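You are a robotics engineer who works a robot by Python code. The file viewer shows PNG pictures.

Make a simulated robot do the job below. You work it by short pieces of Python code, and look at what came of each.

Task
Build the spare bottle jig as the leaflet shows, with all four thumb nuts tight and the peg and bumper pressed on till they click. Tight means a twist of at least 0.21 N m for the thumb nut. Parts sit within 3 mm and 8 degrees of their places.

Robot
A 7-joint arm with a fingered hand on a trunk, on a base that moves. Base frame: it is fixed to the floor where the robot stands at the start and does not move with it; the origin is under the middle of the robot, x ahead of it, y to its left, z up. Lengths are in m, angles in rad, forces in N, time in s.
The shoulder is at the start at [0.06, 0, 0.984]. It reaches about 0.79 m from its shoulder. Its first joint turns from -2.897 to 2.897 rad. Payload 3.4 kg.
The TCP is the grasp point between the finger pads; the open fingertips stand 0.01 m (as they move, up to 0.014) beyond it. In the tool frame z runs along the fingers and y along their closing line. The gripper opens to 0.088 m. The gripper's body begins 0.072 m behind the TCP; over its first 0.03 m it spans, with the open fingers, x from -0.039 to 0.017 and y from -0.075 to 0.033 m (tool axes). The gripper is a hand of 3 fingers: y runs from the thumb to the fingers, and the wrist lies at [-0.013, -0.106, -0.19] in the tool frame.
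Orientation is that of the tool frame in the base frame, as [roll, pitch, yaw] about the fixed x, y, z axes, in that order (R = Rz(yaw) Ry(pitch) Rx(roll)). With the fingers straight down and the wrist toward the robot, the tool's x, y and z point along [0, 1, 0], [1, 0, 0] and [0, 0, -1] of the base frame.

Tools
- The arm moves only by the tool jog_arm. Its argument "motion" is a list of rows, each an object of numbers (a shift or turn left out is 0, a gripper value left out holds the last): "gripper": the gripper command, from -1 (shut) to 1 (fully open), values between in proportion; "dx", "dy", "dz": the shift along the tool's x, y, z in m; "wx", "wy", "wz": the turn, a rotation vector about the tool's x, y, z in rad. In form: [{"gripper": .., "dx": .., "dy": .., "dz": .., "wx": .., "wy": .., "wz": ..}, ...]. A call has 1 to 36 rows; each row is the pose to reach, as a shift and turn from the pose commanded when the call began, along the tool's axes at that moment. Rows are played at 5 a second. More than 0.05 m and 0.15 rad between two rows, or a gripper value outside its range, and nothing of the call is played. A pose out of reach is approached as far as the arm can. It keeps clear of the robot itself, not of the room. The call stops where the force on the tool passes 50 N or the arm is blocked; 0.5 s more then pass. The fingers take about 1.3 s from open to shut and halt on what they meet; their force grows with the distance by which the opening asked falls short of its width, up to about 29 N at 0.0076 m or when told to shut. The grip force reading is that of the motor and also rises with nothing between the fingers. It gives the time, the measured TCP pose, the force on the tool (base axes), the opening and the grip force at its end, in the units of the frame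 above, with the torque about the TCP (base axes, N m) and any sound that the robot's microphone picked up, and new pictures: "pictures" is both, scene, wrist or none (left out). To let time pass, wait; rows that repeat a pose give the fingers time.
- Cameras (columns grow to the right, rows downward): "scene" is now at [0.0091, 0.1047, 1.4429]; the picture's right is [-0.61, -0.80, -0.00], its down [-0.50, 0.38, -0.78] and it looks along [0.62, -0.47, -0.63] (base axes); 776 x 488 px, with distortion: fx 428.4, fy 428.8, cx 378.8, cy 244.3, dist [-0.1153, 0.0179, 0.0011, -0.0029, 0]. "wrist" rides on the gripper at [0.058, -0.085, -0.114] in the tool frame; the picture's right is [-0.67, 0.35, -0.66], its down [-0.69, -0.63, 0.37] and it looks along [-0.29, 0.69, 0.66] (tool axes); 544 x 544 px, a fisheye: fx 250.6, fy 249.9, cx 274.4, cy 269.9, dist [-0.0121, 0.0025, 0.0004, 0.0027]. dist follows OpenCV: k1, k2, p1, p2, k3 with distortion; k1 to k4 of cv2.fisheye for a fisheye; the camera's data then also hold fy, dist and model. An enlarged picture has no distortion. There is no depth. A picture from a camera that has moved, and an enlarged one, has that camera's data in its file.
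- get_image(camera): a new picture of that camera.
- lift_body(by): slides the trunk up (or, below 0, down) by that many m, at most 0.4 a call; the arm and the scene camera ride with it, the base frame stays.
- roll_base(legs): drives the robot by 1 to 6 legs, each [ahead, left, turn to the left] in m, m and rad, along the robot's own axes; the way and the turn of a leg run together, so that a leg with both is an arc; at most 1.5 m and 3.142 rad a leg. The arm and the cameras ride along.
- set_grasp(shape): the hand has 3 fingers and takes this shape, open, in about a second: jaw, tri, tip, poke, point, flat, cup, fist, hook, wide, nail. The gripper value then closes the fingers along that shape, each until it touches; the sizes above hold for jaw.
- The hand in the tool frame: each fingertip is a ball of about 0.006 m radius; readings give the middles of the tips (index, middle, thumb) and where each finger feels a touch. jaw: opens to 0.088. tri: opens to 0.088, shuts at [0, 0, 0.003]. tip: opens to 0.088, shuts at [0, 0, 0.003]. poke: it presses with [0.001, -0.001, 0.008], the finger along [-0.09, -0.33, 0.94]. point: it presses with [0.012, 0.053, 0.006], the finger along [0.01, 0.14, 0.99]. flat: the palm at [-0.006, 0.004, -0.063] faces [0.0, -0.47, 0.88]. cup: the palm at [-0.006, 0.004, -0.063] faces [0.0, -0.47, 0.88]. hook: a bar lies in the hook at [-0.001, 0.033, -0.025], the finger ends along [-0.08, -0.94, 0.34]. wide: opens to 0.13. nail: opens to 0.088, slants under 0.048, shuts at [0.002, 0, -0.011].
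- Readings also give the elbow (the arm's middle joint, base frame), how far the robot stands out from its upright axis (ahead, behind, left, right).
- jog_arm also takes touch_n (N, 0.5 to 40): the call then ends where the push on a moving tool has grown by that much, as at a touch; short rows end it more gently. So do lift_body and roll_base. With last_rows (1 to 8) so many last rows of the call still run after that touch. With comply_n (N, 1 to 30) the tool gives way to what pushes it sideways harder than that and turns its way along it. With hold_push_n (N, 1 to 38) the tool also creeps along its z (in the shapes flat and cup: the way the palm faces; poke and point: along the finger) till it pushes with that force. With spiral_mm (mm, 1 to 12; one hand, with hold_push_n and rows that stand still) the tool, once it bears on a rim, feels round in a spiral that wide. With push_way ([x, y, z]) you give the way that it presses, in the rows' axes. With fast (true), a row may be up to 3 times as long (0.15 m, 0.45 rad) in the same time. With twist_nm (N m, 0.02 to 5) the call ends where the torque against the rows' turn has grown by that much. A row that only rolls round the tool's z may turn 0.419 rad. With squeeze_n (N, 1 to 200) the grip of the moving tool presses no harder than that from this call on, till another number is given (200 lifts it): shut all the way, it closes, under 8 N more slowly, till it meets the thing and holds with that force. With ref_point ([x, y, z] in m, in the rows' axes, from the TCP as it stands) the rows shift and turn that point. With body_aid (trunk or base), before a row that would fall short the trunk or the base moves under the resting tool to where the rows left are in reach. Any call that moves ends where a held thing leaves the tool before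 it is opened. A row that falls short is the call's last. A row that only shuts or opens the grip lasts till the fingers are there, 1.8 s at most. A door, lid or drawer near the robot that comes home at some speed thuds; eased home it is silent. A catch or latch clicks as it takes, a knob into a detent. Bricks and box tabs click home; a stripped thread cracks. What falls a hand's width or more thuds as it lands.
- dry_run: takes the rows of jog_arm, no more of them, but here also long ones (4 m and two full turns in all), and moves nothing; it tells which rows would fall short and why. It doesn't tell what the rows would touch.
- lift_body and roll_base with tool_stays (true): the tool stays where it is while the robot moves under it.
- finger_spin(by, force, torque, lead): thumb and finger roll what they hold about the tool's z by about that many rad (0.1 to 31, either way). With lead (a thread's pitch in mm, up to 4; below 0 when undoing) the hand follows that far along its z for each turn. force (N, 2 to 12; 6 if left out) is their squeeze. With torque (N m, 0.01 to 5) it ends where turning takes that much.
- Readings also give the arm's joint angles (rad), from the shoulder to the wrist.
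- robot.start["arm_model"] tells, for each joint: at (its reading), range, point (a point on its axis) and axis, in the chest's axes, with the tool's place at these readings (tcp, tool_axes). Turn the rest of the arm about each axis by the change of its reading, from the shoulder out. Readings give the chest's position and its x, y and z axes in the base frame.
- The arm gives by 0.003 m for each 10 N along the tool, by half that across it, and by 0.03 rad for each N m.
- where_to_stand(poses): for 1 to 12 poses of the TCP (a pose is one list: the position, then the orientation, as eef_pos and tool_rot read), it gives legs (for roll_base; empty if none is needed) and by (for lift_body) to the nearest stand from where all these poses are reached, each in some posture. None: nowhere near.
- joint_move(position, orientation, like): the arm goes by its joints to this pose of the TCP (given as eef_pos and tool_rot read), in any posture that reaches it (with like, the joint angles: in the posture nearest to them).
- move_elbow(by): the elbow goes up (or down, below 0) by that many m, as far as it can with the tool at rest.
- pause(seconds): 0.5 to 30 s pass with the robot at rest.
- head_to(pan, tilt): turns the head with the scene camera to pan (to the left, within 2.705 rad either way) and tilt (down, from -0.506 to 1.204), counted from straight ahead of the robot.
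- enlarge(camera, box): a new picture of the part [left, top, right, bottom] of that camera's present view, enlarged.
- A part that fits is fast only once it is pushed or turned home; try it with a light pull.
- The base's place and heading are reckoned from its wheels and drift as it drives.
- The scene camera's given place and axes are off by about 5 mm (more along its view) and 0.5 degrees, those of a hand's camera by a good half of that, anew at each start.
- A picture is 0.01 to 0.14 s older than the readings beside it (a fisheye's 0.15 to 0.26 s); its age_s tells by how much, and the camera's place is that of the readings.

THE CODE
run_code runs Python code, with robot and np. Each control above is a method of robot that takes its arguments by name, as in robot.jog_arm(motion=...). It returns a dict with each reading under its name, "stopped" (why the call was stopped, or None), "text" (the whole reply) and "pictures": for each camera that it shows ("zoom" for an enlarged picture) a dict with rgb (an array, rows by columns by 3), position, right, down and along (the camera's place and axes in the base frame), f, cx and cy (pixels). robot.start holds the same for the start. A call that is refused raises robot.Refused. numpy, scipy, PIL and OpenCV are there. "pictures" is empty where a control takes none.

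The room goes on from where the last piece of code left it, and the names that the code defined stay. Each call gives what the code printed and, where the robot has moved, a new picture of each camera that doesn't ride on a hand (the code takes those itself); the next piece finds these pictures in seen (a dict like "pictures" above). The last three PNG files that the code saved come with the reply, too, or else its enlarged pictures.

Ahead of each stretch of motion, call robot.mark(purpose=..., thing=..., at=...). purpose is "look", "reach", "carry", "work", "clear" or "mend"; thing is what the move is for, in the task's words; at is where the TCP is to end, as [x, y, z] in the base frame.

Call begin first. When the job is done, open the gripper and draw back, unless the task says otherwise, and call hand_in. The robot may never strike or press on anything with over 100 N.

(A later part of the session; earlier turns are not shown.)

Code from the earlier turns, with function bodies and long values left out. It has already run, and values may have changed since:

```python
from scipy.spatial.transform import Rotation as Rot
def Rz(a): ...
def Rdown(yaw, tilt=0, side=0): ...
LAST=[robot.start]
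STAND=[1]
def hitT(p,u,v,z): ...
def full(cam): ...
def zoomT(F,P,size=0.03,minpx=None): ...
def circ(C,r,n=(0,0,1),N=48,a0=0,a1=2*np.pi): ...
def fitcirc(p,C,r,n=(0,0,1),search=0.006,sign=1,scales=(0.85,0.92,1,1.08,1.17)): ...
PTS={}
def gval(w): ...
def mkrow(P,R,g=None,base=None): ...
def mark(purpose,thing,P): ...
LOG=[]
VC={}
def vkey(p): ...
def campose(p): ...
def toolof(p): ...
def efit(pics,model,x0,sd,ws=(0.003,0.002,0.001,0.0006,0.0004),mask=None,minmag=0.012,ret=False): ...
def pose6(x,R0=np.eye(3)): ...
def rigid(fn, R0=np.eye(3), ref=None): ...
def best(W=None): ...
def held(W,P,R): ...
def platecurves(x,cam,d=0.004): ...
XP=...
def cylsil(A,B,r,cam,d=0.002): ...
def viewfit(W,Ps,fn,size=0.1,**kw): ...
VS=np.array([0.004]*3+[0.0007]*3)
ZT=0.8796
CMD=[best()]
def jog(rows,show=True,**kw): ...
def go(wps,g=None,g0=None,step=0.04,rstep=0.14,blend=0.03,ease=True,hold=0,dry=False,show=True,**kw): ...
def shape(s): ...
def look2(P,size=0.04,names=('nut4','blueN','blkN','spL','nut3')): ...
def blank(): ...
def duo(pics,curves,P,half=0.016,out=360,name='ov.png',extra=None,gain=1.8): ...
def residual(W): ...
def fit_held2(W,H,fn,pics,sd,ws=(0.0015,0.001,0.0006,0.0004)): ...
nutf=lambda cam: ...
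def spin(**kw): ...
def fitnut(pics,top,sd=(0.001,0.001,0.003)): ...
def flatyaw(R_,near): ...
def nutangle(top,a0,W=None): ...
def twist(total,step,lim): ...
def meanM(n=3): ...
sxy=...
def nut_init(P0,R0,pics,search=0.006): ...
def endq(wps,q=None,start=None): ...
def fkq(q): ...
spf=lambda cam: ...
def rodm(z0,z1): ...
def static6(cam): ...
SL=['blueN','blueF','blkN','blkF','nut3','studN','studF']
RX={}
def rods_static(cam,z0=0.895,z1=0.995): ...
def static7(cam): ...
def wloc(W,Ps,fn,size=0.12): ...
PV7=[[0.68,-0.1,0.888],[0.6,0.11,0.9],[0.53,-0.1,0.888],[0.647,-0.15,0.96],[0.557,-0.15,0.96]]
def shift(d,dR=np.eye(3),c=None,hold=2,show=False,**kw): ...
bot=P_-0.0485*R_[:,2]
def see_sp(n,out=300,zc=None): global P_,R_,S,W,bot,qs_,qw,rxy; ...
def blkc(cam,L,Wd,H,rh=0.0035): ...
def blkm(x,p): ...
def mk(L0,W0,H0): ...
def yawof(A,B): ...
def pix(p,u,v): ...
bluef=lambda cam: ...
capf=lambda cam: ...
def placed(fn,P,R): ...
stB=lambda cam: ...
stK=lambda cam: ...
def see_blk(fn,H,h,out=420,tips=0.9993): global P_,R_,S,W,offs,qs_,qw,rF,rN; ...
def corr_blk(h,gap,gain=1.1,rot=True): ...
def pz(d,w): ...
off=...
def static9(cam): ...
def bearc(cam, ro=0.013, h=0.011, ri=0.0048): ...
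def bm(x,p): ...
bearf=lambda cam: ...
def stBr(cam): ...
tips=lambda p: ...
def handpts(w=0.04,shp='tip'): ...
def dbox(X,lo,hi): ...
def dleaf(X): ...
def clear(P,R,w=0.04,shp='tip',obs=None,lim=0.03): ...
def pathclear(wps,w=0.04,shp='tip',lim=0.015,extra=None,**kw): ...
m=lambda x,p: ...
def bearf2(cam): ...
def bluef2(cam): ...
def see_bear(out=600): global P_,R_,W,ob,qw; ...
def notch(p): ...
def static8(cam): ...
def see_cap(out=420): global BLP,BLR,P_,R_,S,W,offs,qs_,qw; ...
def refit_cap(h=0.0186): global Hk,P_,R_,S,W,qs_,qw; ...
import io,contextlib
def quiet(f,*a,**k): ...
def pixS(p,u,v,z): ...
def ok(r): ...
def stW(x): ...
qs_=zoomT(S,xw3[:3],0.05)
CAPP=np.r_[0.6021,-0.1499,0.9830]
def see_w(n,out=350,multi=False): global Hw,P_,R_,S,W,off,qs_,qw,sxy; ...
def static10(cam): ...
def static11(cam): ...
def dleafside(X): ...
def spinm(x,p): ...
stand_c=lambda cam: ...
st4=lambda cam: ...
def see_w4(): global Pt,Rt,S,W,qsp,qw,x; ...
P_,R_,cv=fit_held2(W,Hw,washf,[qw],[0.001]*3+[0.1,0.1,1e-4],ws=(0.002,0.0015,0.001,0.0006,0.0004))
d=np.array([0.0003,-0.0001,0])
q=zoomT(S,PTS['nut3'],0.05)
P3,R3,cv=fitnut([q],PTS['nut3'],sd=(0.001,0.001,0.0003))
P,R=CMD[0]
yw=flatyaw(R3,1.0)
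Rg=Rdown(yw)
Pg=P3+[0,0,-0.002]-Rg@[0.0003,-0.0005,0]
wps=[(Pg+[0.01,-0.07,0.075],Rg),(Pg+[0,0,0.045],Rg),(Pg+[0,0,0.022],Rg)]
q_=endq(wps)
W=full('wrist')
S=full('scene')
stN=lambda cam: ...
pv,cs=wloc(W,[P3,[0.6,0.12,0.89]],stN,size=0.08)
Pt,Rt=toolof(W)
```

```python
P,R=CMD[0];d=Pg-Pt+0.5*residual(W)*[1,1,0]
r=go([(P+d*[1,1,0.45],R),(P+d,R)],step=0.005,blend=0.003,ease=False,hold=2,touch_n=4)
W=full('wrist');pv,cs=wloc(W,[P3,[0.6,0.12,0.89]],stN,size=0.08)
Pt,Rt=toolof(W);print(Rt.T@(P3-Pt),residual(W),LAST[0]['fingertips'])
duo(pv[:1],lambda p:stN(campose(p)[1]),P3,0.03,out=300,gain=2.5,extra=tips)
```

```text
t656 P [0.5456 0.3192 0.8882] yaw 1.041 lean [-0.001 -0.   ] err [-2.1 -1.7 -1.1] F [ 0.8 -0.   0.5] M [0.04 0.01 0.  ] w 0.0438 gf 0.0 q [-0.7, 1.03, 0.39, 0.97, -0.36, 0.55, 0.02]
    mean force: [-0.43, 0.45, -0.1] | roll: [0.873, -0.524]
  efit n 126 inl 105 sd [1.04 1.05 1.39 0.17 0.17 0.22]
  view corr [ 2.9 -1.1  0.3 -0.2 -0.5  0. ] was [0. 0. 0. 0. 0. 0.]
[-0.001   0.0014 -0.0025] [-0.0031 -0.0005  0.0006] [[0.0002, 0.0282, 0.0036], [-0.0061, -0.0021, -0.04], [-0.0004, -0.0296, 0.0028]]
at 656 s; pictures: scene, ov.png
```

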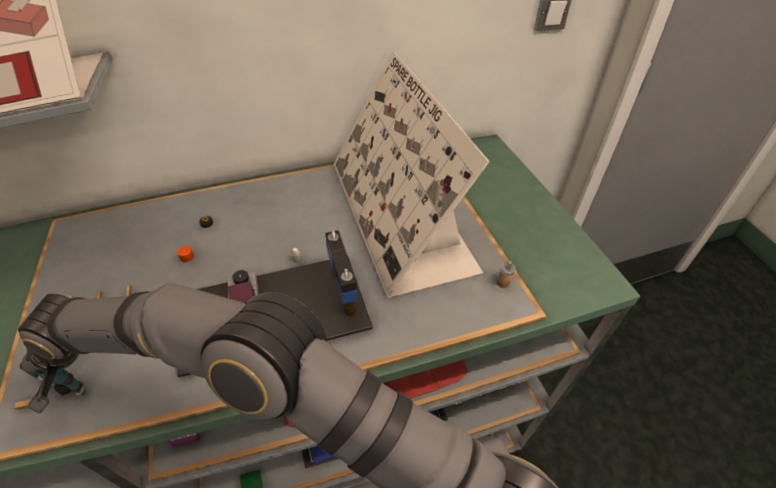

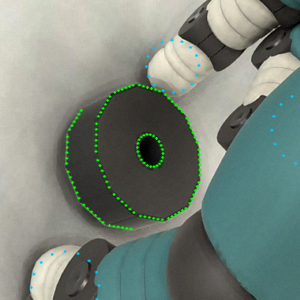

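```python
r=jog([dict(dx=-0.001,dy=0.0019),dict(dx=-0.001,dy=0.0019),dict(dx=-0.001,dy=0.0019,gripper=-1.0),dict(dx=-0.001,dy=0.0019),dict(dx=-0.001,dy=0.0019)],squeeze_n=9)
W=full('wrist');VC[vkey(W)]=np.zeros(6);qw=zoomT(W,P3,0.05);Hn=held(W,P3,R3)
P_,R_,cv=fit_held2(W,Hn,nutf,[qw],[0.001]*3+[0.08,0.08,0.2],ws=(0.002,0.0015,0.001,0.0006,0.0004))
duo([qw],cv,P3,0.025,out=300,gain=2.5)
```

```text
t658 P [0.5489 0.3211 0.8897] yaw 1.041 lean [-0.001  0.   ] err [-0.1 -0.8  0.2] F [-0.4 -0.2 -0.2] M [0. 0. 0.] w 0.0223 gf 8.1 q [-0.7, 1.04, 0.39, 0.95, -0.36, 0.56, 0.0]
    mean force: [0.03, 0.27, 0.24] | touch: [[0.0009, 0.0122, 0.0032], -, [0.0022, -0.0155, 0.0017]] | roll: [0.873, -0.524]
  efit n 117 inl 113 sd [ 0.37  0.21  0.48 14.81 10.85 31.82]
part [0.5476 0.3221 0.8935] axis [0.0309 0.0202 0.9993] in tool [ 0.0021 -0.0009 -0.0033]
at 658 s; pictures: scene, ov.png
```

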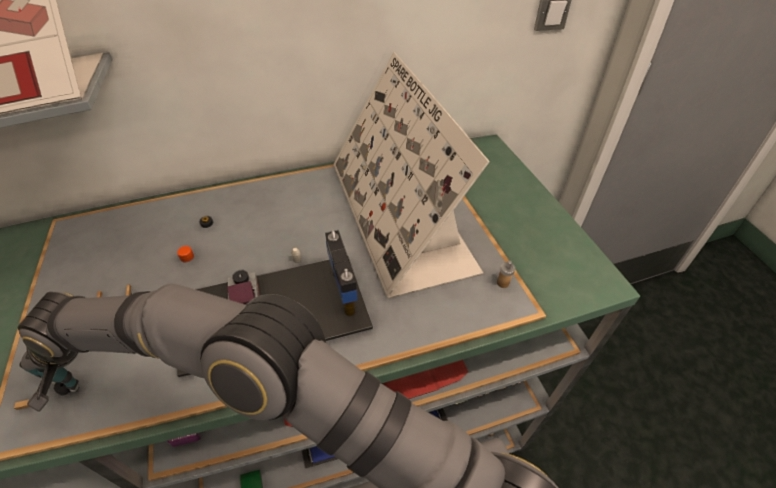

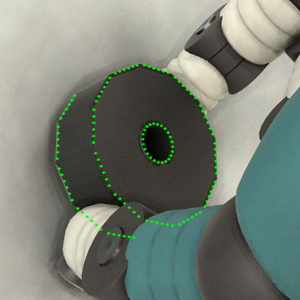

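```python
Hn=held(W,P_,R_);SL[:]=['studN','studF','rodF']
P,R=CMD[0];Rp=Rdown(1.35);Pp=np.r_[RX['rodN'],0.9993+0.013+0.007]-Rp@Hn[0]
wps=[(P+[0,-0.004,0.04],R),(np.r_[0.555,0.22,0.99],Rdown(1.15)),(Pp+[0.003,0.06,0.012],Rp),(Pp+[0,0,0.008],Rp),(Pp,Rp)]
q_=endq(wps);print(q_,pathclear(wps,0.028));assert q_[1]<0.001
mark('carry','thumb nut',Pp-[0,0,0.017])
ok(go(wps,step=0.035,blend=0.02,hold=3))
def wstat(cam): return static10(cam)
def see_n(n,out=350):
    global W,S,qw,qs_,P_,R_,sxy,off,bot
    Pt,Rt=best();Pc=Pt+Rt@Hn[0]
    W,S,qw,qs_=look2(Pc-[0,0,0.012],0.06)
    VC[vkey(S)]=np.array([0.25,-1.35,0.5,-0.08,0,0.03])*1e-3 if STAND[0]==3 else VC.get(vkey(S),np.zeros(6))
    quiet(viewfit,S,[CAPP-[0.02,0,0.02],[0.6,0.02,0.91]],static12,size=0.16,ws=(0.0015,0.001,0.0006),sd=VS*0.15)
    wloc(W,PV7,static10);Pt,Rt=toolof(W)
    X=quiet(nut_init,Pt+Rt@Hn[0],Rt@Hn[1],[qw,qs_])
    P_,R_,cv=fit_held2(W,(Rt.T@(X-Pt),Hn[1]),nutf,[qw,qs_],[0.0007]*3+[0.1,0.1,0.3],ws=(0.0015,0.001,0.0006,0.0004));bot=P_-0.013*R_[:,2]
    sxy=np.array(RX[n])
    if bot[2]>0.999:
        rm=lambda x,p:cylsil(np.r_[x,0.9865],np.r_[x,0.994],0.003,campose(p)[1],0.0007)
        sxy=quiet(efit,[qw,qs_],rm,RX[n],[0.0004]*2,ws=(0.0008,0.0005,0.0004))
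    off=np.r_[bot[:2]-sxy,bot[2]-0.9993];print('rod',((sxy-RX[n])*1000).round(2),'off',(off*1000).round(2),'res',residual(W))
    if out: duo([qw,qs_],cv,Pc-[0,0,0.012],0.028,out=out,gain=2.2,extra=lambda p:cylsil(np.r_[sxy,0.9855],np.r_[sxy,0.998],0.003,campose(p)[1],0.001)+static10(campose(p)[1]))
    else: blank()
def static12(cam): return static10(cam)+[circ(PTS[s],0.002,N=16) for s in('studN','studF')]
see_n('rodN')
```

```text
(array([ 1.1332,  0.3859,  1.1533,  1.8089,  0.3254,  1.0567, -1.5228]), np.float64(5.018432875641731e-05), np.float64(0.7566934816988311), 18) {'rodN': (15, 'thumb', 35, 36)}
t663 P [ 0.5592 -0.1518  1.0146] yaw 1.347 lean [-0.001 -0.004] err [ 0.6 -3.1 -1. ] F [ 0.5 -0.2  0.2] M [-0.03  0.04  0.04] w 0.0218 gf 9.0 q [1.17, 0.45, 1.22, 1.8, 0.24, 1.04, -1.46]
    mean force: [0.07, 0.16, -0.32] | touch: [[0.0013, 0.0109, 0.0039], -, [0.0017, -0.0149, 0.0019]] | roll: [4.014, -1.92]
  efit n 917 inl 791 sd [0.26 0.37 0.35 0.11 0.08 0.09]
  view corr [-0.2  1.4  1.7 -0.4  0.7 -0.9] was [0. 0. 0. 0. 0. 0.]
  efit n 243 inl 222 sd [ 0.1   0.06  0.12  9.49  7.51 22.29]
part [ 0.5561 -0.1527  1.0187] axis [ 0.0002 -0.0208  0.9998] in tool [ 0.0027 -0.0012 -0.003 ]
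rod [-0.11  0.08] off [-0.65 -2.98  6.39] res [-0.0002 -0.0025 -0.0001]
at 663 s; pictures: scene, ov.png
```

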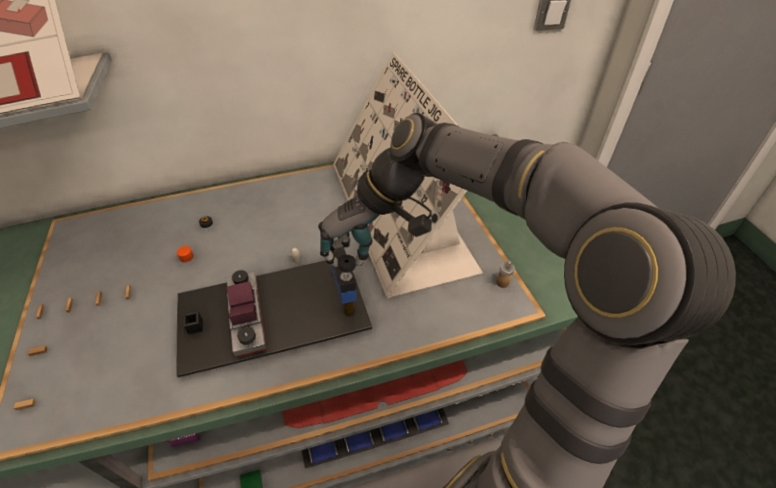

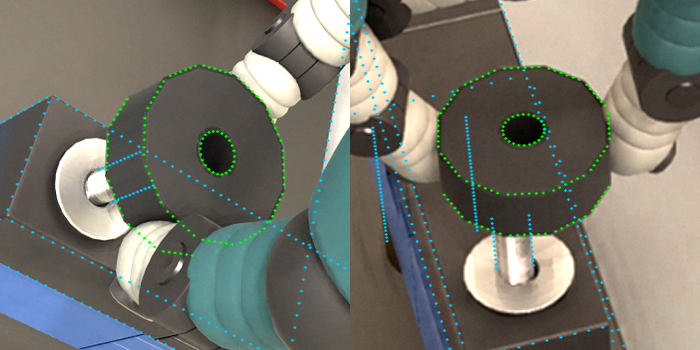

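```python
Hn=held(W,P_,R_)
shift(np.r_[-off[:2]+0.5*residual(W)[:2],0.002-off[2]],Rot.from_rotvec(0.8*np.cross(R_[:,2],[0,0,1.])).as_matrix(),bot,hold=3)
see_n('rodN',0)
```

```text
efit n 926 inl 768 sd [0.26 0.36 0.35 0.11 0.08 0.09]
  view corr [-0.3  1.  -0.9  0.3 -0.2 -0.3] was [0. 0. 0. 0. 0. 0.]
  efit n 240 inl 223 sd [ 0.1   0.06  0.12  9.33  7.44 22.26]
part [ 0.5543 -0.1484  1.0141] axis [ 0.0029 -0.0133  0.9999] in tool [ 0.0029 -0.0016 -0.0034]
rod [ 0.26 -0.12] off [-2.86  1.4   1.82] res [-0.0018  0.0003 -0.0005]
at 664 s; pictures: scene, n.png
```

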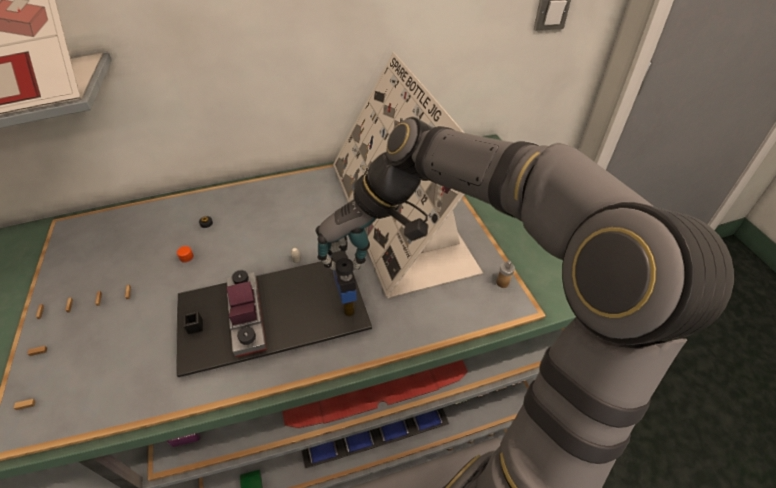

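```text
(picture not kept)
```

```python
Hn=held(W,P_,R_)
shift(np.r_[-off[:2]*0.8,0.0012-off[2]],hold=3)
see_n('rodN',0)
```

```text
efit n 895 inl 758 sd [0.26 0.37 0.35 0.11 0.08 0.09]
  view corr [ 0.8  0.4  0.6 -0.2  0.8 -1.1] was [0. 0. 0. 0. 0. 0.]
  efit n 243 inl 225 sd [ 0.11  0.06  0.13 10.45  7.96 23.52]
part [ 0.5571 -0.1491  1.0136] axis [ 0.0084 -0.0089  0.9999] in tool [ 0.0027 -0.0013 -0.0032]
rod [ 0.09 -0.05] off [-0.01  0.55  1.28] res [-0.0012  0.0002  0.    ]
at 665 s; pictures: scene, n.png
```

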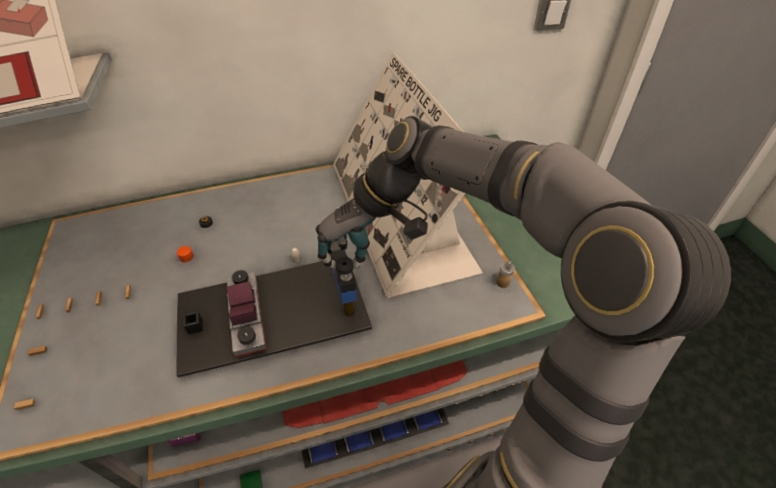

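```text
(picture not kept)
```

```python
Hn=held(W,P_,R_)
P,R=CMD[0];d=np.array([-0.0001,-0.0004,0])
r=go([(P+d+[0,0,-0.0005],R),(P+d+[0,0,-0.015],R)],step=0.0015,blend=0.0002,ease=False,touch_n=2.5)
see_n('rodN',300)
```

```text
t668 STOP: stopped in row 11: the force on the tool changed by as much as was asked; the commanded po P [ 0.5603 -0.1489  1.0001] yaw 1.347 lean [-0.001 -0.01 ] err [0. 0. 0.] F [ 1.7 -0.8  1.1] M [ 0.02 -0.05  0.01] w 0.0188 gf 8.8 q [1.14, 0.47, 1.2, 1.82, 0.22, 1.0, -1.46]
    touch: [[0.0006, 0.0117, 0.0037], -, [0.0015, -0.0144, 0.0021]] | roll: [4.363, -2.094]
  efit n 872 inl 727 sd [0.26 0.37 0.35 0.11 0.08 0.09]
  view corr [ 2.3  2.8 -0.6  0.3 -0.7 -0.1] was [0. 0. 0. 0. 0. 0.]
  efit n 242 inl 221 sd [ 0.11  0.06  0.13  9.82  8.11 24.69]
part [ 0.5564 -0.1496  1.0029] axis [ 0.0113 -0.018   0.9998] in tool [ 0.0032 -0.0007 -0.0029]
rod [0. 0.] off [-0.62  0.15 -9.42] res [-0.0009 -0.     -0.    ]
at 668 s; pictures: scene, ov.png
```

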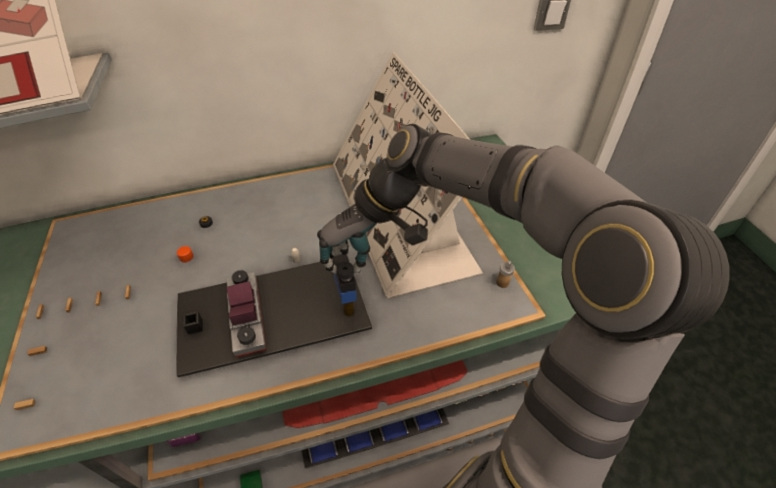

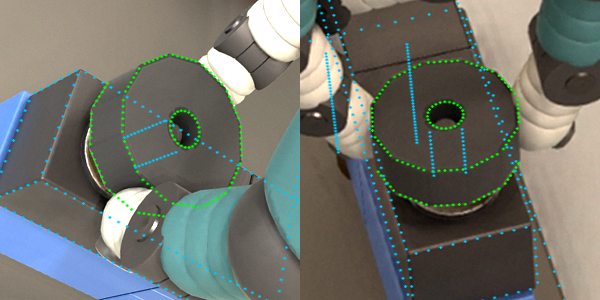

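```python
import linecache
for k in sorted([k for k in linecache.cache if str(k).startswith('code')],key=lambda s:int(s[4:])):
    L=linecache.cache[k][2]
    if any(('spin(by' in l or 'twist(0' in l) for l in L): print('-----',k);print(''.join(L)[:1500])
blank()
```

```text
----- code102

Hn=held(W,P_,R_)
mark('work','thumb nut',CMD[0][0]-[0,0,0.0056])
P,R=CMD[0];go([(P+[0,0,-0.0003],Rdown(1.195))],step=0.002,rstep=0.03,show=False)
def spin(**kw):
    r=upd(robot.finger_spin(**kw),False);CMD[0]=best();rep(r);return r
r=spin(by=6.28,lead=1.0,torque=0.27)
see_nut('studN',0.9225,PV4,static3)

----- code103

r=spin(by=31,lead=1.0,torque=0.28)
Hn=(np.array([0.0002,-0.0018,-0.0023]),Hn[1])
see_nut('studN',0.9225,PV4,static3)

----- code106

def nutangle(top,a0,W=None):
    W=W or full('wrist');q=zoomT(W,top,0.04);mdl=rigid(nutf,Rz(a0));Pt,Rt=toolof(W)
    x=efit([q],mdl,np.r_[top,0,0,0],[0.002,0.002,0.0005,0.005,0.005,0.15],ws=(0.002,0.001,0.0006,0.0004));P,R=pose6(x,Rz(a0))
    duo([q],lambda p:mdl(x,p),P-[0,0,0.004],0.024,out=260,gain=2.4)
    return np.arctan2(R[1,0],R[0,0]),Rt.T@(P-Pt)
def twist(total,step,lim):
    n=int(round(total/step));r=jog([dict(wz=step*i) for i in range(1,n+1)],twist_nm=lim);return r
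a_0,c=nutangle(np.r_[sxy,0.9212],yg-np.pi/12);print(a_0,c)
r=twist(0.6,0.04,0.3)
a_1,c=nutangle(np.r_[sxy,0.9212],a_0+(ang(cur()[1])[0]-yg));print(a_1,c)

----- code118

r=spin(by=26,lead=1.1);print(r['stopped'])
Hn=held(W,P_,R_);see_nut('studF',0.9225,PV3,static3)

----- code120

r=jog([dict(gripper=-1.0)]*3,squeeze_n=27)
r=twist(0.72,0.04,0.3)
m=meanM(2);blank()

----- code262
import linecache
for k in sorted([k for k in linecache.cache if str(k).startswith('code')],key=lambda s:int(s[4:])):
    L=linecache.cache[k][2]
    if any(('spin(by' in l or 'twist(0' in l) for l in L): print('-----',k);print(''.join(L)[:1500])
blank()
at 668 s; pictures: n.png
```

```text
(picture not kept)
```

```python
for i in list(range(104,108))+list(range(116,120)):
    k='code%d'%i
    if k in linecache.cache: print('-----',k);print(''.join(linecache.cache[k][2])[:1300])
blank()
```

```text
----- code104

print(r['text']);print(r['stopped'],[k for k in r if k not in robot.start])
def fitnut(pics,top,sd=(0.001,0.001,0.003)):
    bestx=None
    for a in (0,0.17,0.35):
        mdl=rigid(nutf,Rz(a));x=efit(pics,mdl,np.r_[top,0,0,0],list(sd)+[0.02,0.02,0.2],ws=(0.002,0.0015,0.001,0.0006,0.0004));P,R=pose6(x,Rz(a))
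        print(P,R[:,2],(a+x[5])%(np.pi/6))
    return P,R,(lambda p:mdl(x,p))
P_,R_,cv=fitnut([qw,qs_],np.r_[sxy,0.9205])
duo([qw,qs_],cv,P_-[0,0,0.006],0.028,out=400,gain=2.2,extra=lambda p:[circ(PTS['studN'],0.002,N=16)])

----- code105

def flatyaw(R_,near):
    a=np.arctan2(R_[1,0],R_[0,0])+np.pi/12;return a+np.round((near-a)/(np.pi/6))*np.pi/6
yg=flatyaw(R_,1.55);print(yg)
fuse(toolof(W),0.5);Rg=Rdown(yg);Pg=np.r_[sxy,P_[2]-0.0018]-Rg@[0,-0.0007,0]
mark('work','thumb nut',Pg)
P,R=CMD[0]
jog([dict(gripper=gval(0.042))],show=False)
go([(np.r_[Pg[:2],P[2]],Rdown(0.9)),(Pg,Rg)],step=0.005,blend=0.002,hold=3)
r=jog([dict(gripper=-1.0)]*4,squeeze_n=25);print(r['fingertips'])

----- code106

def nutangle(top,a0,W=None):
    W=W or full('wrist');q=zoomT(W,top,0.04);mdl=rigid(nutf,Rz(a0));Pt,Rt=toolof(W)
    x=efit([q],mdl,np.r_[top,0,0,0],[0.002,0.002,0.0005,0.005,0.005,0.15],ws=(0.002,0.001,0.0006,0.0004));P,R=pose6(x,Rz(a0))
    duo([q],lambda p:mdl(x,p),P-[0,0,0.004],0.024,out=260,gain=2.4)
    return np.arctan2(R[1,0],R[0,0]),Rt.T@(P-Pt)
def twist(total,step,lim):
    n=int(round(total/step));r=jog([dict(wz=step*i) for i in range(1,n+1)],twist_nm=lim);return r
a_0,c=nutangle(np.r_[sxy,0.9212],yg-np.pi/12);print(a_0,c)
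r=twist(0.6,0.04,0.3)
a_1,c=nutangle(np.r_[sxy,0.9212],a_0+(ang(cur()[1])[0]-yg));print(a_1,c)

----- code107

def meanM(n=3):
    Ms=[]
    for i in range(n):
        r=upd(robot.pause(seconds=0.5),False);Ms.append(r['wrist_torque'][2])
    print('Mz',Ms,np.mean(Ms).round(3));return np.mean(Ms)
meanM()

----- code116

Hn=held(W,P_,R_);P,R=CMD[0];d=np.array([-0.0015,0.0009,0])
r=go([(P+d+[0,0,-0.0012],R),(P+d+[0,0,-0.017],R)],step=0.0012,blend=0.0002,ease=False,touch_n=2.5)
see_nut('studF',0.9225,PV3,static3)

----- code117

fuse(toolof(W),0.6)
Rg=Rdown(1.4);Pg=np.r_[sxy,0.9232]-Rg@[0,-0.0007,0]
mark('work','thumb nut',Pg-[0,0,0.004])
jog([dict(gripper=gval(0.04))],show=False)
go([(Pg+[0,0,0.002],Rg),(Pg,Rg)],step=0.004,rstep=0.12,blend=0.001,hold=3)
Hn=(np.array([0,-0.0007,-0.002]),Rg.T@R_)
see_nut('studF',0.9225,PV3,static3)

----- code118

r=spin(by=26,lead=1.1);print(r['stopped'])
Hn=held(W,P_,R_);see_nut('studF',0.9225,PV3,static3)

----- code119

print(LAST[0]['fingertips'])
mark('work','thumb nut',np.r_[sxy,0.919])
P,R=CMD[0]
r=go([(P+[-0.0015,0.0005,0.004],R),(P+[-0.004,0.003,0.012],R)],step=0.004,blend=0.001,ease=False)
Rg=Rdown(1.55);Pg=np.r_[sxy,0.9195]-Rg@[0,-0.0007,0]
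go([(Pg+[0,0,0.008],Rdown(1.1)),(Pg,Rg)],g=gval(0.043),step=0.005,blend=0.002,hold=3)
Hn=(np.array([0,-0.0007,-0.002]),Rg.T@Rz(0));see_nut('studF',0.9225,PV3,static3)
at 668 s; pictures: n.png
```

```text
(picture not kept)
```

```python
Pt,Rt=toolof(W);P,R=CMD[0]
Pg=np.r_[RX['rodN'],P_[2]-0.002]-Rt@[0.0003,-0.0007,0];d=Pg-Pt+0.4*residual(W)*[1,1,0]
mark('work','thumb nut',Pg-[0,0,0.005])
r=jog([dict(gripper=gval(0.036)),mkrow(P+d,R,base=CMD[0]),mkrow(P+d,R,base=CMD[0]),mkrow(P+d,R,base=CMD[0]),mkrow(P+d,R,base=CMD[0])])
Hn=(np.array([0.0003,-0.0007,-0.002]),Hn[1]);see_n('rodN',0)
if np.linalg.norm((toolof(W)[1].T@(P_-toolof(W)[0]))[:2]-[0.0003,-0.0007])<0.0016:
    r=spin(by=6.28,lead=1.1);print(r['text'][-300:])
    see_n('rodN',300)
```

```text
t670 P [ 0.5568 -0.1481  1.0003] yaw 1.347 lean [-0.002 -0.012] err [-0.5  0.3 -0.5] F [-0.9  0.3  0.2] M [ 0.   -0.01  0.03] w 0.0342 gf 0.1 q [1.15, 0.46, 1.21, 1.83, 0.23, 1.0, -1.46]
    mean force: [0.28, -0.16, 0.32] | roll: [4.363, -2.094]
  efit n 832 inl 703 sd [0.27 0.37 0.35 0.11 0.08 0.09]
  view corr [ 0.2  2.3  0.9 -0.2  0.6 -0.8] was [0. 0. 0. 0. 0. 0.]
  efit n 248 inl 214 sd [ 0.11  0.06  0.13  9.4   7.84 23.99]
part [ 0.5564 -0.1496  1.0029] axis [ 0.0108 -0.0113  0.9999] in tool [ 0.0004 -0.0017 -0.0024]
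rod [0. 0.] off [-0.61  0.09 -9.36] res [-0.0005  0.0007 -0.0003]
t697 P [ 0.557  -0.1477  1.0001] yaw 1.347 lean [-0.002 -0.012] err [0. 0. 0.] F [-0.6  0.6  0.4] M [-0.01 -0.02  0.02] w 0.0217 gf 0.0 q [1.14, 0.46, 1.2, 1.83, 0.23, 1.0, -1.46]
    mean force: [0.8, -0.39, 0.04] | fingers rolled: 6.336 | strokes: 12
0.528, 0.062]
robot x, y, heading: [0.0594, -0.2219, -0.229]
stands out: [0.484, 0.263, 0.274, 0.278]
chest position: [0.0606, -0.2224, 1.0546]
chest axes: [[0.9735, -0.2286, 0.0003], [0.2286, 0.9735, -0.0003], [-0.0002, 0.0004, 1.0]]
head pan, tilt: [-0.302, 0.798]
fingers rolled: 6.336
strokes: 12
  efit n 905 inl 760 sd [0.26 0.37 0.35 0.11 0.08 0.09]
  view corr [ 0.1  2.4  0.8 -0.3  0.6 -1. ] was [0. 0. 0. 0. 0. 0.]
  efit n 248 inl 219 sd [ 0.11  0.06  0.13  9.18  7.73 22.09]
part [ 0.5563 -0.1496  1.0014] axis [-0.0011 -0.0146  0.9999] in tool [ 0.0006 -0.0021 -0.0011]
rod [0. 0.] off [ -0.54   0.07 -10.85] res [-0.0003  0.0005  0.0002]
at 697 s; pictures: scene, n.png, ov.png
```

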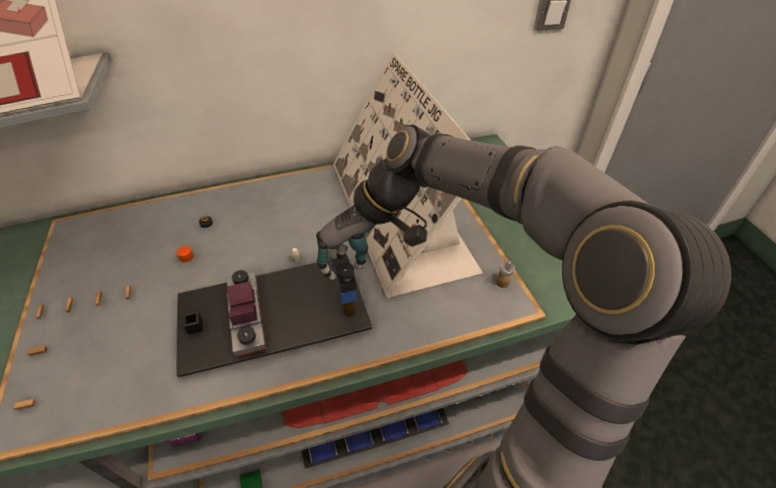

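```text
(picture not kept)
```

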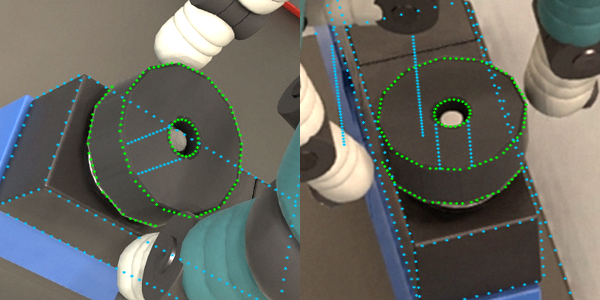

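```python
Hn=held(W,P_,R_)
r=spin(by=13,lead=1.2);print(r['text'][-200:])
see_n('rodN',300)
```

```text
t743 P [ 0.5598 -0.1489  0.9971] yaw 1.347 lean [-0.002 -0.012] err [0. 0. 0.] F [ 0.4 -0.8  1. ] M [-0.03  0.02 -0.01] w 0.0248 gf 0.1 q [1.14, 0.46, 1.2, 1.84, 0.22, 0.99, -1.46]
    mean force: [-0.02, -0.45, 0.07] | fingers rolled: 12.985 | strokes: 22

chest position: [0.0606, -0.2224, 1.0546]
chest axes: [[0.9735, -0.2286, 0.0003], [0.2286, 0.9735, -0.0003], [-0.0002, 0.0004, 1.0]]
head pan, tilt: [-0.302, 0.798]
fingers rolled: 12.985
strokes: 22
  efit n 856 inl 667 sd [0.27 0.39 0.36 0.11 0.08 0.09]
  view corr [ 0.1  1.7 -1.7  0.5  0.4  0.3] was [0. 0. 0. 0. 0. 0.]
  efit n 255 inl 223 sd [ 0.11  0.06  0.13  9.42  8.12 22.48]
part [ 0.5561 -0.1496  0.9991] axis [-0.0038 -0.0032  1.    ] in tool [ 0.0008 -0.0024 -0.0018]
rod [0. 0.] off [ -0.78  -0.03 -13.16] res [-0.0018  0.0014  0.0002]
at 743 s; pictures: scene, ov.png
```

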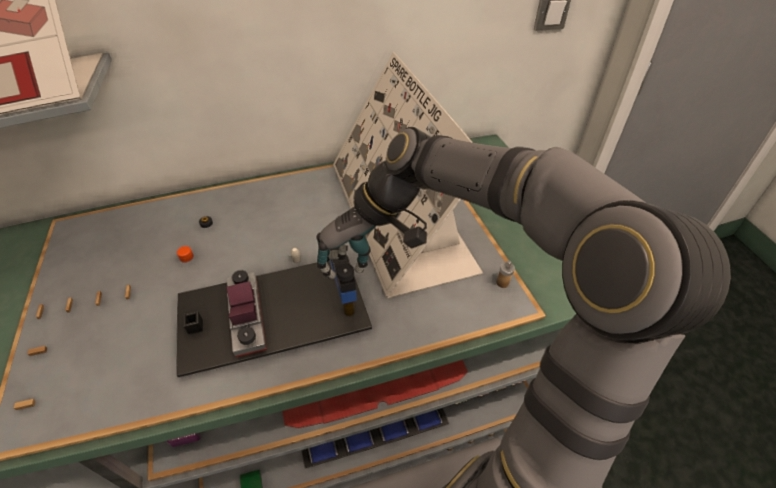

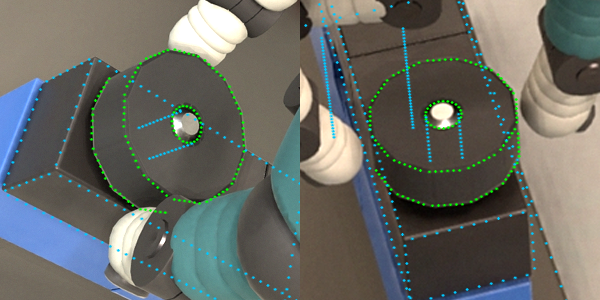

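```python
Hn=held(W,P_,R_)
r=spin(by=11,lead=1.1,torque=0.06);print(r['text'][-200:])
see_n('rodN',300)
```

```text
t748 STOP: the twist at the wrist rose to the torque asked for P [ 0.5596 -0.1489  0.9971] yaw 1.347 lean [-0.002 -0.012] err [0. 0. 0.] F [-0.7 -0.2 -0.4] M [ 0.02  0.   -0.02] w 0.0297 gf 0.1 q [1.14, 0.46, 1.2, 1.84, 0.22, 0.99, -1.46]
    mean force: [-0.53, -1.57, 0.16] | fingers rolled: 0.559 | strokes: 1 | stopped: the twist at the wrist rose to the torque asked for
9735, -0.2285, 0.0003], [0.2285, 0.9735, -0.0003], [-0.0002, 0.0004, 1.0]]
head pan, tilt: [-0.302, 0.798]
fingers rolled: 0.559
strokes: 1
stopped: the twist at the wrist rose to the torque asked for
  efit n 851 inl 654 sd [0.28 0.39 0.36 0.11 0.09 0.09]
  view corr [-0.1  1.8 -1.8  0.6  0.4  0.3] was [0. 0. 0. 0. 0. 0.]
  efit n 246 inl 199 sd [ 0.12  0.06  0.14 10.85  8.6  24.5 ]
part [ 0.5562 -0.1495  0.9991] axis [ 0.0083 -0.015   0.9999] in tool [ 0.0006 -0.0024 -0.0017]
rod [0. 0.] off [ -0.8    0.24 -13.23] res [-0.0018  0.0014  0.0002]
at 748 s; pictures: scene, ov.png
```

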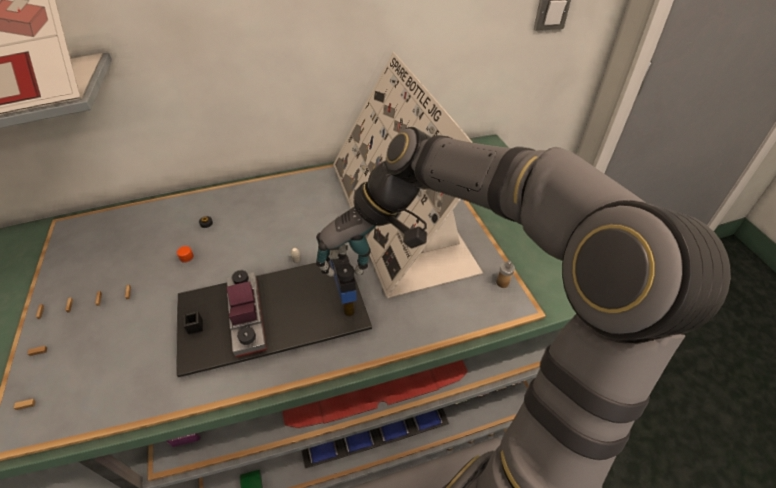

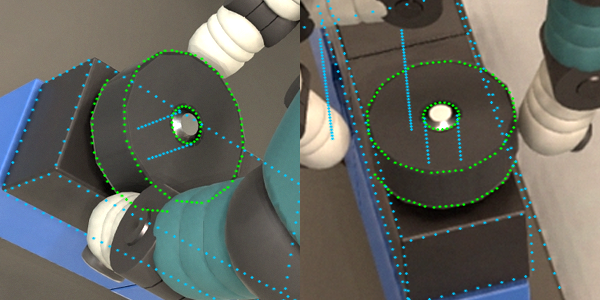

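```python
Hn=held(W,P_,R_)
r=spin(by=7.5,lead=1.1);print(r['text'][-120:])
see_n('rodN',300)
```

```text
t792 STOP: it turns too hard, or the strokes slip, at about 0.50 N m P [ 0.5508 -0.1478  0.9957] yaw 1.660 lean [-0.014 -0.012] err [0. 0. 0.] F [-0.3  0.5 -0.7] M [ 0.03 -0.02 -0.01] w 0.0318 gf 0.1 q [1.02, 0.59, 1.15, 1.71, 0.11, 1.2, -1.62]
    mean force: [0.06, 0.53, 0.29] | fingers rolled: 3.683 | strokes: 6 | stopped: it turns too hard, or the strokes slip, at about 0.50 N m
ilt: [-0.302, 0.798]
fingers rolled: 3.683
strokes: 6
stopped: it turns too hard, or the strokes slip, at about 0.50 N m
  efit n 927 inl 633 sd [0.34 0.41 0.44 0.11 0.09 0.1 ]
  view corr [ 1.2  0.9 -0.5 -0.  -0.4  0.6] was [0. 0. 0. 0. 0. 0.]
  efit n 238 inl 197 sd [ 0.09  0.06  0.11  8.57  9.24 23.85]
part [ 0.5564 -0.1496  0.9989] axis [ 0.0096 -0.0084  0.9999] in tool [-0.0053 -0.0015 -0.0037]
rod [0. 0.] off [ -0.58   0.05 -13.45] res [-0.0002 -0.0001 -0.0002]
at 792 s; pictures: scene, ov.png
```

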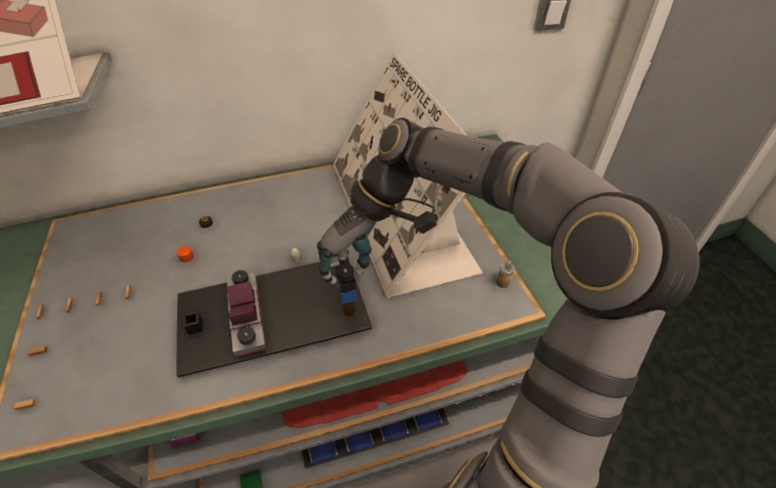

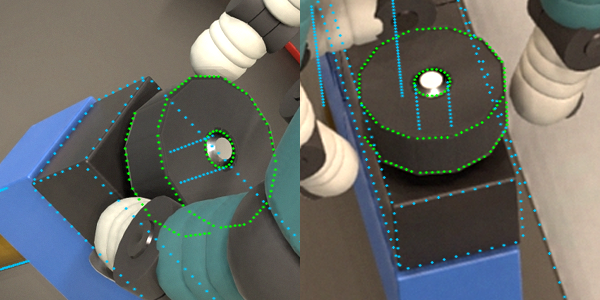

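```python
ps=[zoomT(W,np.array([0.55,-0.162,0.975]),0.04,minpx=60),zoomT(W,np.array([0.60,-0.162,0.964]),0.04,minpx=60)]
duo(ps[:1],None,np.array([0.55,-0.162,0.975]),0.022,out=600,gain=3,name='a.png')
duo(ps[1:],None,np.array([0.60,-0.162,0.964]),0.022,out=600,gain=3,name='b.png')
q1=zoomT(S,PTS['studN'],0.04);q2=zoomT(S,np.r_[RX['rodN'],0.999],0.04)
for q,top,tip in((q1,PTS['studN']-[0,0,0.0013],PTS['studN']),(q2,P_,np.r_[RX['rodN'],0.9993])):
    Pn,Rn,cv=quiet(fitnut,[q],top,sd=(0.001,0.001,1e-5));f=fitcirc(q,tip,0.002,(0,0,1),search=0.002,sign=-1)
    zs=np.linspace(-0.002,0.003,51);e=[np.linalg.norm(hitT(q,*f['uv'],Pn[2]+z)[:2]-Pn[:2]) for z in zs];print('tip above nut top mm',zs[np.argmin(e)]*1000,np.min(e)*1000,f['r'])
```

```text
tip above nut top mm 0.9000000000000002 0.05105238050431011 0.0020734692439011836
tip above nut top mm 1.1000000000000003 0.22513111980085393 0.002099090891250836
at 792 s; pictures: a.png, b.png
```

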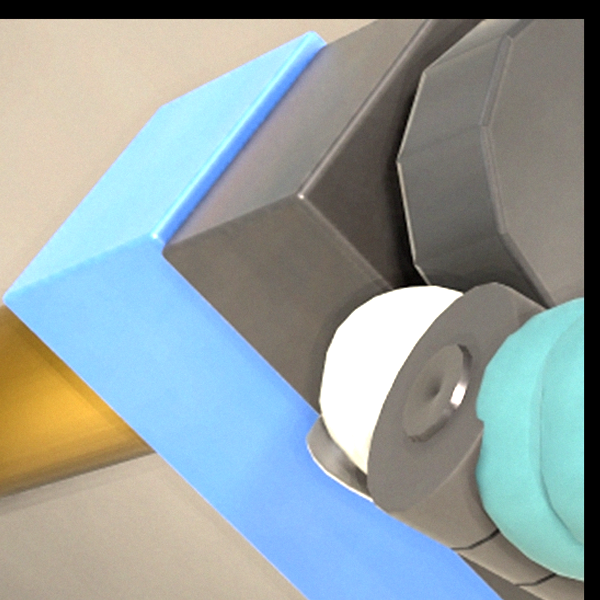

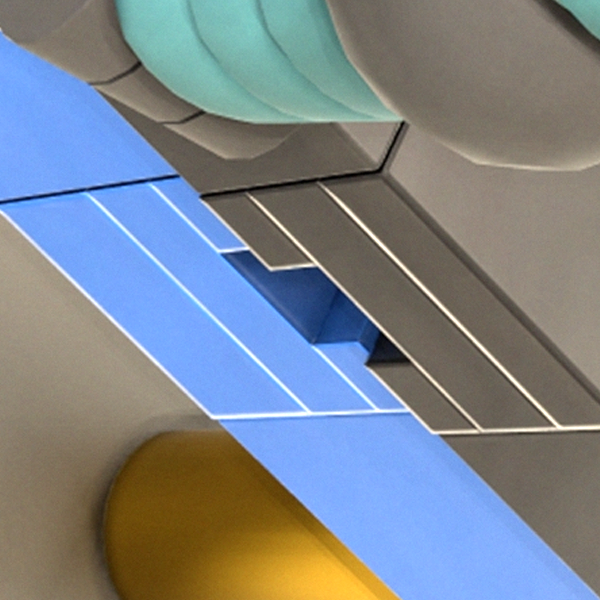

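```python
yg=flatyaw(R_,1.6);print(yg)
Pt,Rt=toolof(W);P,R=CMD[0];Rg=Rdown(yg)
Pg=np.r_[RX['rodN'],P_[2]-0.002]-Rg@[0.0003,-0.0008,0];d=Pg-Pt+0.4*residual(W)*[1,1,0]
mark('work','thumb nut',Pg)
ok(go([(P+d,Rg)],g=gval(0.038),step=0.002,rstep=0.06,hold=3))
Hn=(np.array([0.0003,-0.0008,-0.002]),Rg.T@R_);see_n('rodN',0)
Pt,Rt=toolof(W);e=Rt.T@(P_-Pt)-[0.0003,-0.0008,-0.002];print(e)
e=np.clip(e,-0.003,0.003)*0.85;row=dict(dx=float(e[0]),dy=float(e[1]))
r=jog([row,dict(row,gripper=-1.0),row,row,row],squeeze_n=27);print(r['fingertips'])
a_0,c=nutangle(P_,np.arctan2(R_[1,0],R_[0,0]));print(a_0,c)
r=twist(0.6,0.04,0.3);m=meanM(2)
a_1,c=nutangle(P_,a_0);print(a_1,c)
```

```text
1.8571992508729402
t793 P [ 0.5581 -0.1477  0.9977] yaw 1.860 lean [-0.001  0.   ] err [1.1 0.1 0.5] F [ 0.4 -1.2  0. ] M [-0.01  0.02 -0.05] w 0.038 gf 0.1 q [0.92, 0.69, 1.13, 1.58, 0.03, 1.33, -1.72]
    mean force: [-0.15, 0.44, 0.33] | roll: [4.887, -1.571]
  efit n 915 inl 649 sd [0.36 0.37 0.47 0.1  0.09 0.08]
  view corr [ 0.8  2.9  0.2 -0.3 -0.3  0.7] was [0. 0. 0. 0. 0. 0.]
  efit n 250 inl 227 sd [ 0.07  0.06  0.09  8.5   7.87 22.15]
part [ 0.5564 -0.1496  0.9987] axis [ 0.0301 -0.0033  0.9995] in tool [ 0.001  -0.0008 -0.0015]
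rod [0. 0.] off [ -0.91  -0.03 -13.6 ] res [-0.0003  0.0001  0.    ]
[ 0.0007 -0.      0.0005]
t796 P [ 0.5581 -0.1486  0.997 ] yaw 1.859 lean [0.001 0.001] err [ 2.3  0.6 -0.2] F [3.8 0.1 0. ] M [ 0.04 -0.01 -0.01] w 0.0202 gf 26.6 q [0.92, 0.69, 1.13, 1.58, 0.03, 1.33, -1.72]
    mean force: [3.25, -0.22, 0.17] | touch: [[0.0008, 0.0131, 0.0028], -, [0.0007, -0.0123, 0.0017]] | roll: [4.887, -1.571]
[[-0.0004, 0.0145, 0.0035], [-0.0077, -0.0031, -0.0468], [-0.0007, -0.0157, 0.0019]]
  efit n 115 inl 110 sd [ 0.1   0.31  0.36  4.52  4.73 30.35]
1.1062511889933806 [ 0.0023 -0.0003 -0.0016]
t799 STOP: stopped in row 12: the torque grew by the amount asked; the commanded pose is now the meas P [ 0.5656 -0.1508  0.9964] yaw 1.422 lean [0.01  0.001] err [0. 0. 0.] F [17.7 -5.   0. ] M [-0.02  0.03  0.11] w 0.019 gf 26.7 q [1.1, 0.5, 1.16, 1.79, 0.21, 1.03, -1.53]
    touch: [[0.0015, 0.0102, 0.0017], -, [0.0032, -0.0127, 0.0005]] | roll: [4.538, -2.094]
Mz [-0.1, -0.09] -0.095
  efit n 121 inl 114 sd [ 0.18  0.23  0.34  4.57  4.58 27.33]
1.1027890145431902 [ 0.0095 -0.0019 -0.0026]
at 800 s; pictures: scene, n.png, ov.png
```

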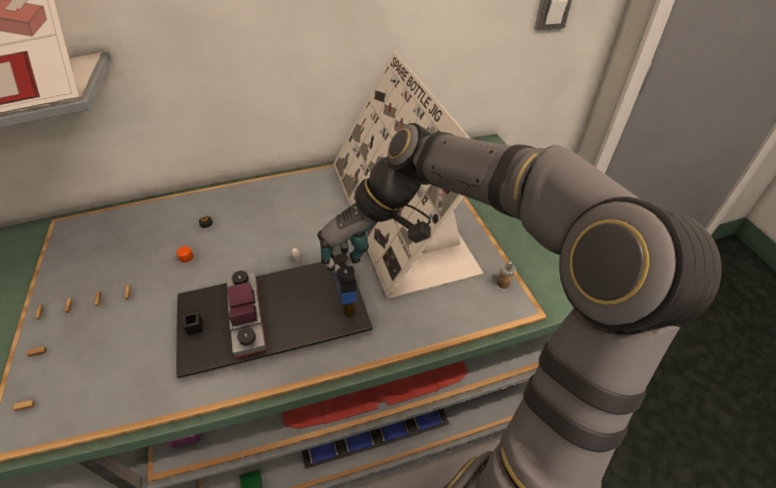

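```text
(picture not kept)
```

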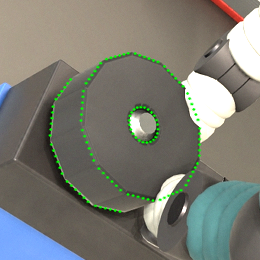

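```python
mark('clear','thumb nut',CMD[0][0]+[0,0,0.04])
r=jog([dict(gripper=gval(0.046)),dict()],squeeze_n=12)
W=full('wrist');S=full('scene');VC[vkey(S)]=np.array([0.25,-1.35,0.5,-0.08,0,0.03])*1e-3
q=zoomT(S,[0.6,-0.02,0.9],0.36)
duo([q],lambda p:static12(campose(p)[1]),np.array([0.6,-0.02,0.9]),0.18,out=900,gain=1.8)
pn=hitT(S,206,221,ZT+0.013);qn=zoomT(S,pn,0.06);duo([qn],None,pn,0.03,out=400,name='a.png');print(pn)
```

```text
t803 P [ 0.5639 -0.1495  0.9963] yaw 1.413 lean [0.011 0.004] err [-2.   0.9  0.3] F [ 0.6 -0.4 -0.3] M [ 0.02 -0.01  0.02] w 0.0473 gf 0.1 q [1.1, 0.5, 1.16, 1.79, 0.21, 1.03, -1.52]
    mean force: [5.44, 2.94, 0.87] | roll: [4.538, -2.094]
[0.8656 0.0832 0.8926]
at 803 s; pictures: scene, ov.png, a.png
```

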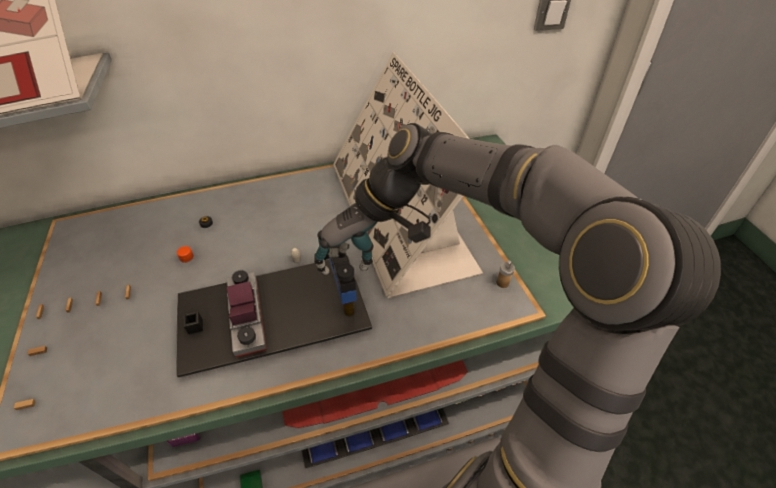

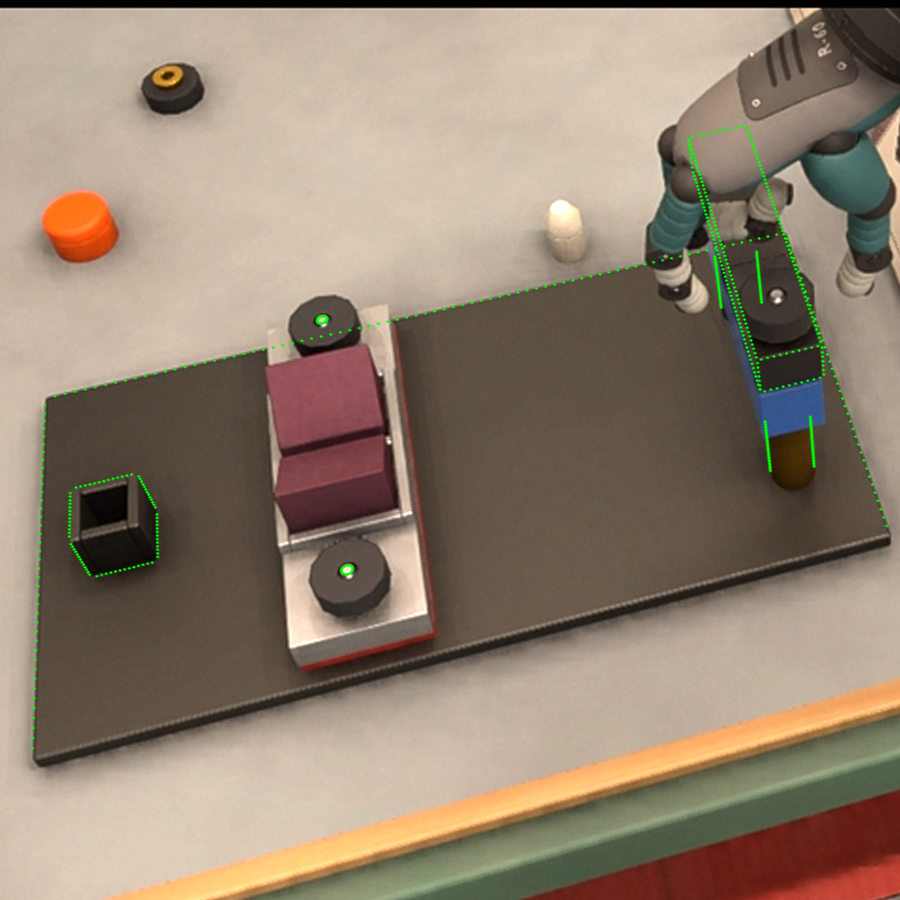

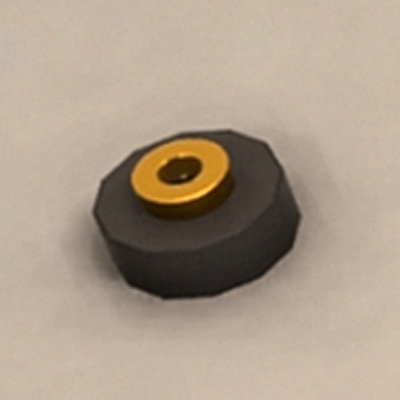

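```python
def nutg(cam,R_=0.0139,h=0.0097,hh=0.013,rhub=0.007):
    t=np.arange(13)*np.pi/6;V=np.stack([R_*np.cos(t),R_*np.sin(t),0*t],1);cs=[]
    up=cam[2]>0;dn=cam[2]<-h
    for i in range(12):
        A,B=V[i]+(V[i+1]-V[i])*0.12,V[i]+(V[i+1]-V[i])*0.88;m=(A+B)/2;vis=(cam-m)@m>0.05*np.linalg.norm(cam-m)*np.linalg.norm(m)
        if up or vis: cs.append(np.linspace(A,B,6))
        if dn or vis: cs.append(np.linspace(A,B,6)-[0,0,h])
    if up: cs.append(circ([0,0,0],0.0033,N=24))
    if cam[2]<-hh: cs+=[circ([0,0,-hh],rhub,N=36),circ([0,0,-hh],0.0033,N=20)]
    return cs
pn=hitT(qn,*pix(qn,180,171),ZT+0.013);print(pn)
RX180=Rot.from_rotvec([np.pi,0,0]).as_matrix()
def fitnutu(pics,p0):
    out=[]
    for a in(0,0.13,0.26,0.39):
        mdl=rigid(nutg,Rz(a)@RX180);buf=io.StringIO()
        with contextlib.redirect_stdout(buf): x=efit(pics,mdl,np.r_[p0[:2],ZT,0,0,0],[0.002,0.002,0.0003,0.003,0.003,0.2],ws=(0.0015,0.001,0.0006,0.0004))
        P,R=pose6(x,Rz(a)@RX180);out.append((int(buf.getvalue().split('inl')[1].split()[0]),P,R));print(out[-1][0],P,np.arctan2(R[1,0],R[0,0])%(np.pi/6))
    return max(out,key=lambda o:o[0])[1:]
P2,R2n=fitnutu([qn],pn)
duo([qn],lambda p:placed(nutg,P2,R2n)(campose(p)[1]),pn,0.025,out=400,name='a.png',gain=2.4)
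qb=zoomT(S,[0.775,0.128,0.89],0.06);qp_=zoomT(S,[0.715,-0.085,0.895],0.06);duo([qb],None,np.array([0.775,0.128,0.89]),0.03,out=400,name='b.png');duo([qp_],None,np.array([0.715,-0.085,0.895]),0.03,out=400,name='c.png')
```

```text
[0.8731 0.0859 0.8926]
129 [0.8726 0.0858 0.8796] 0.02780526054338719
130 [0.8726 0.0858 0.8796] 0.052262121705600934
128 [0.8726 0.0858 0.8796] 0.20077643190642522
136 [0.8726 0.0858 0.8796] 0.4871373530012042
at 803 s; pictures: a.png, b.png, c.png
```

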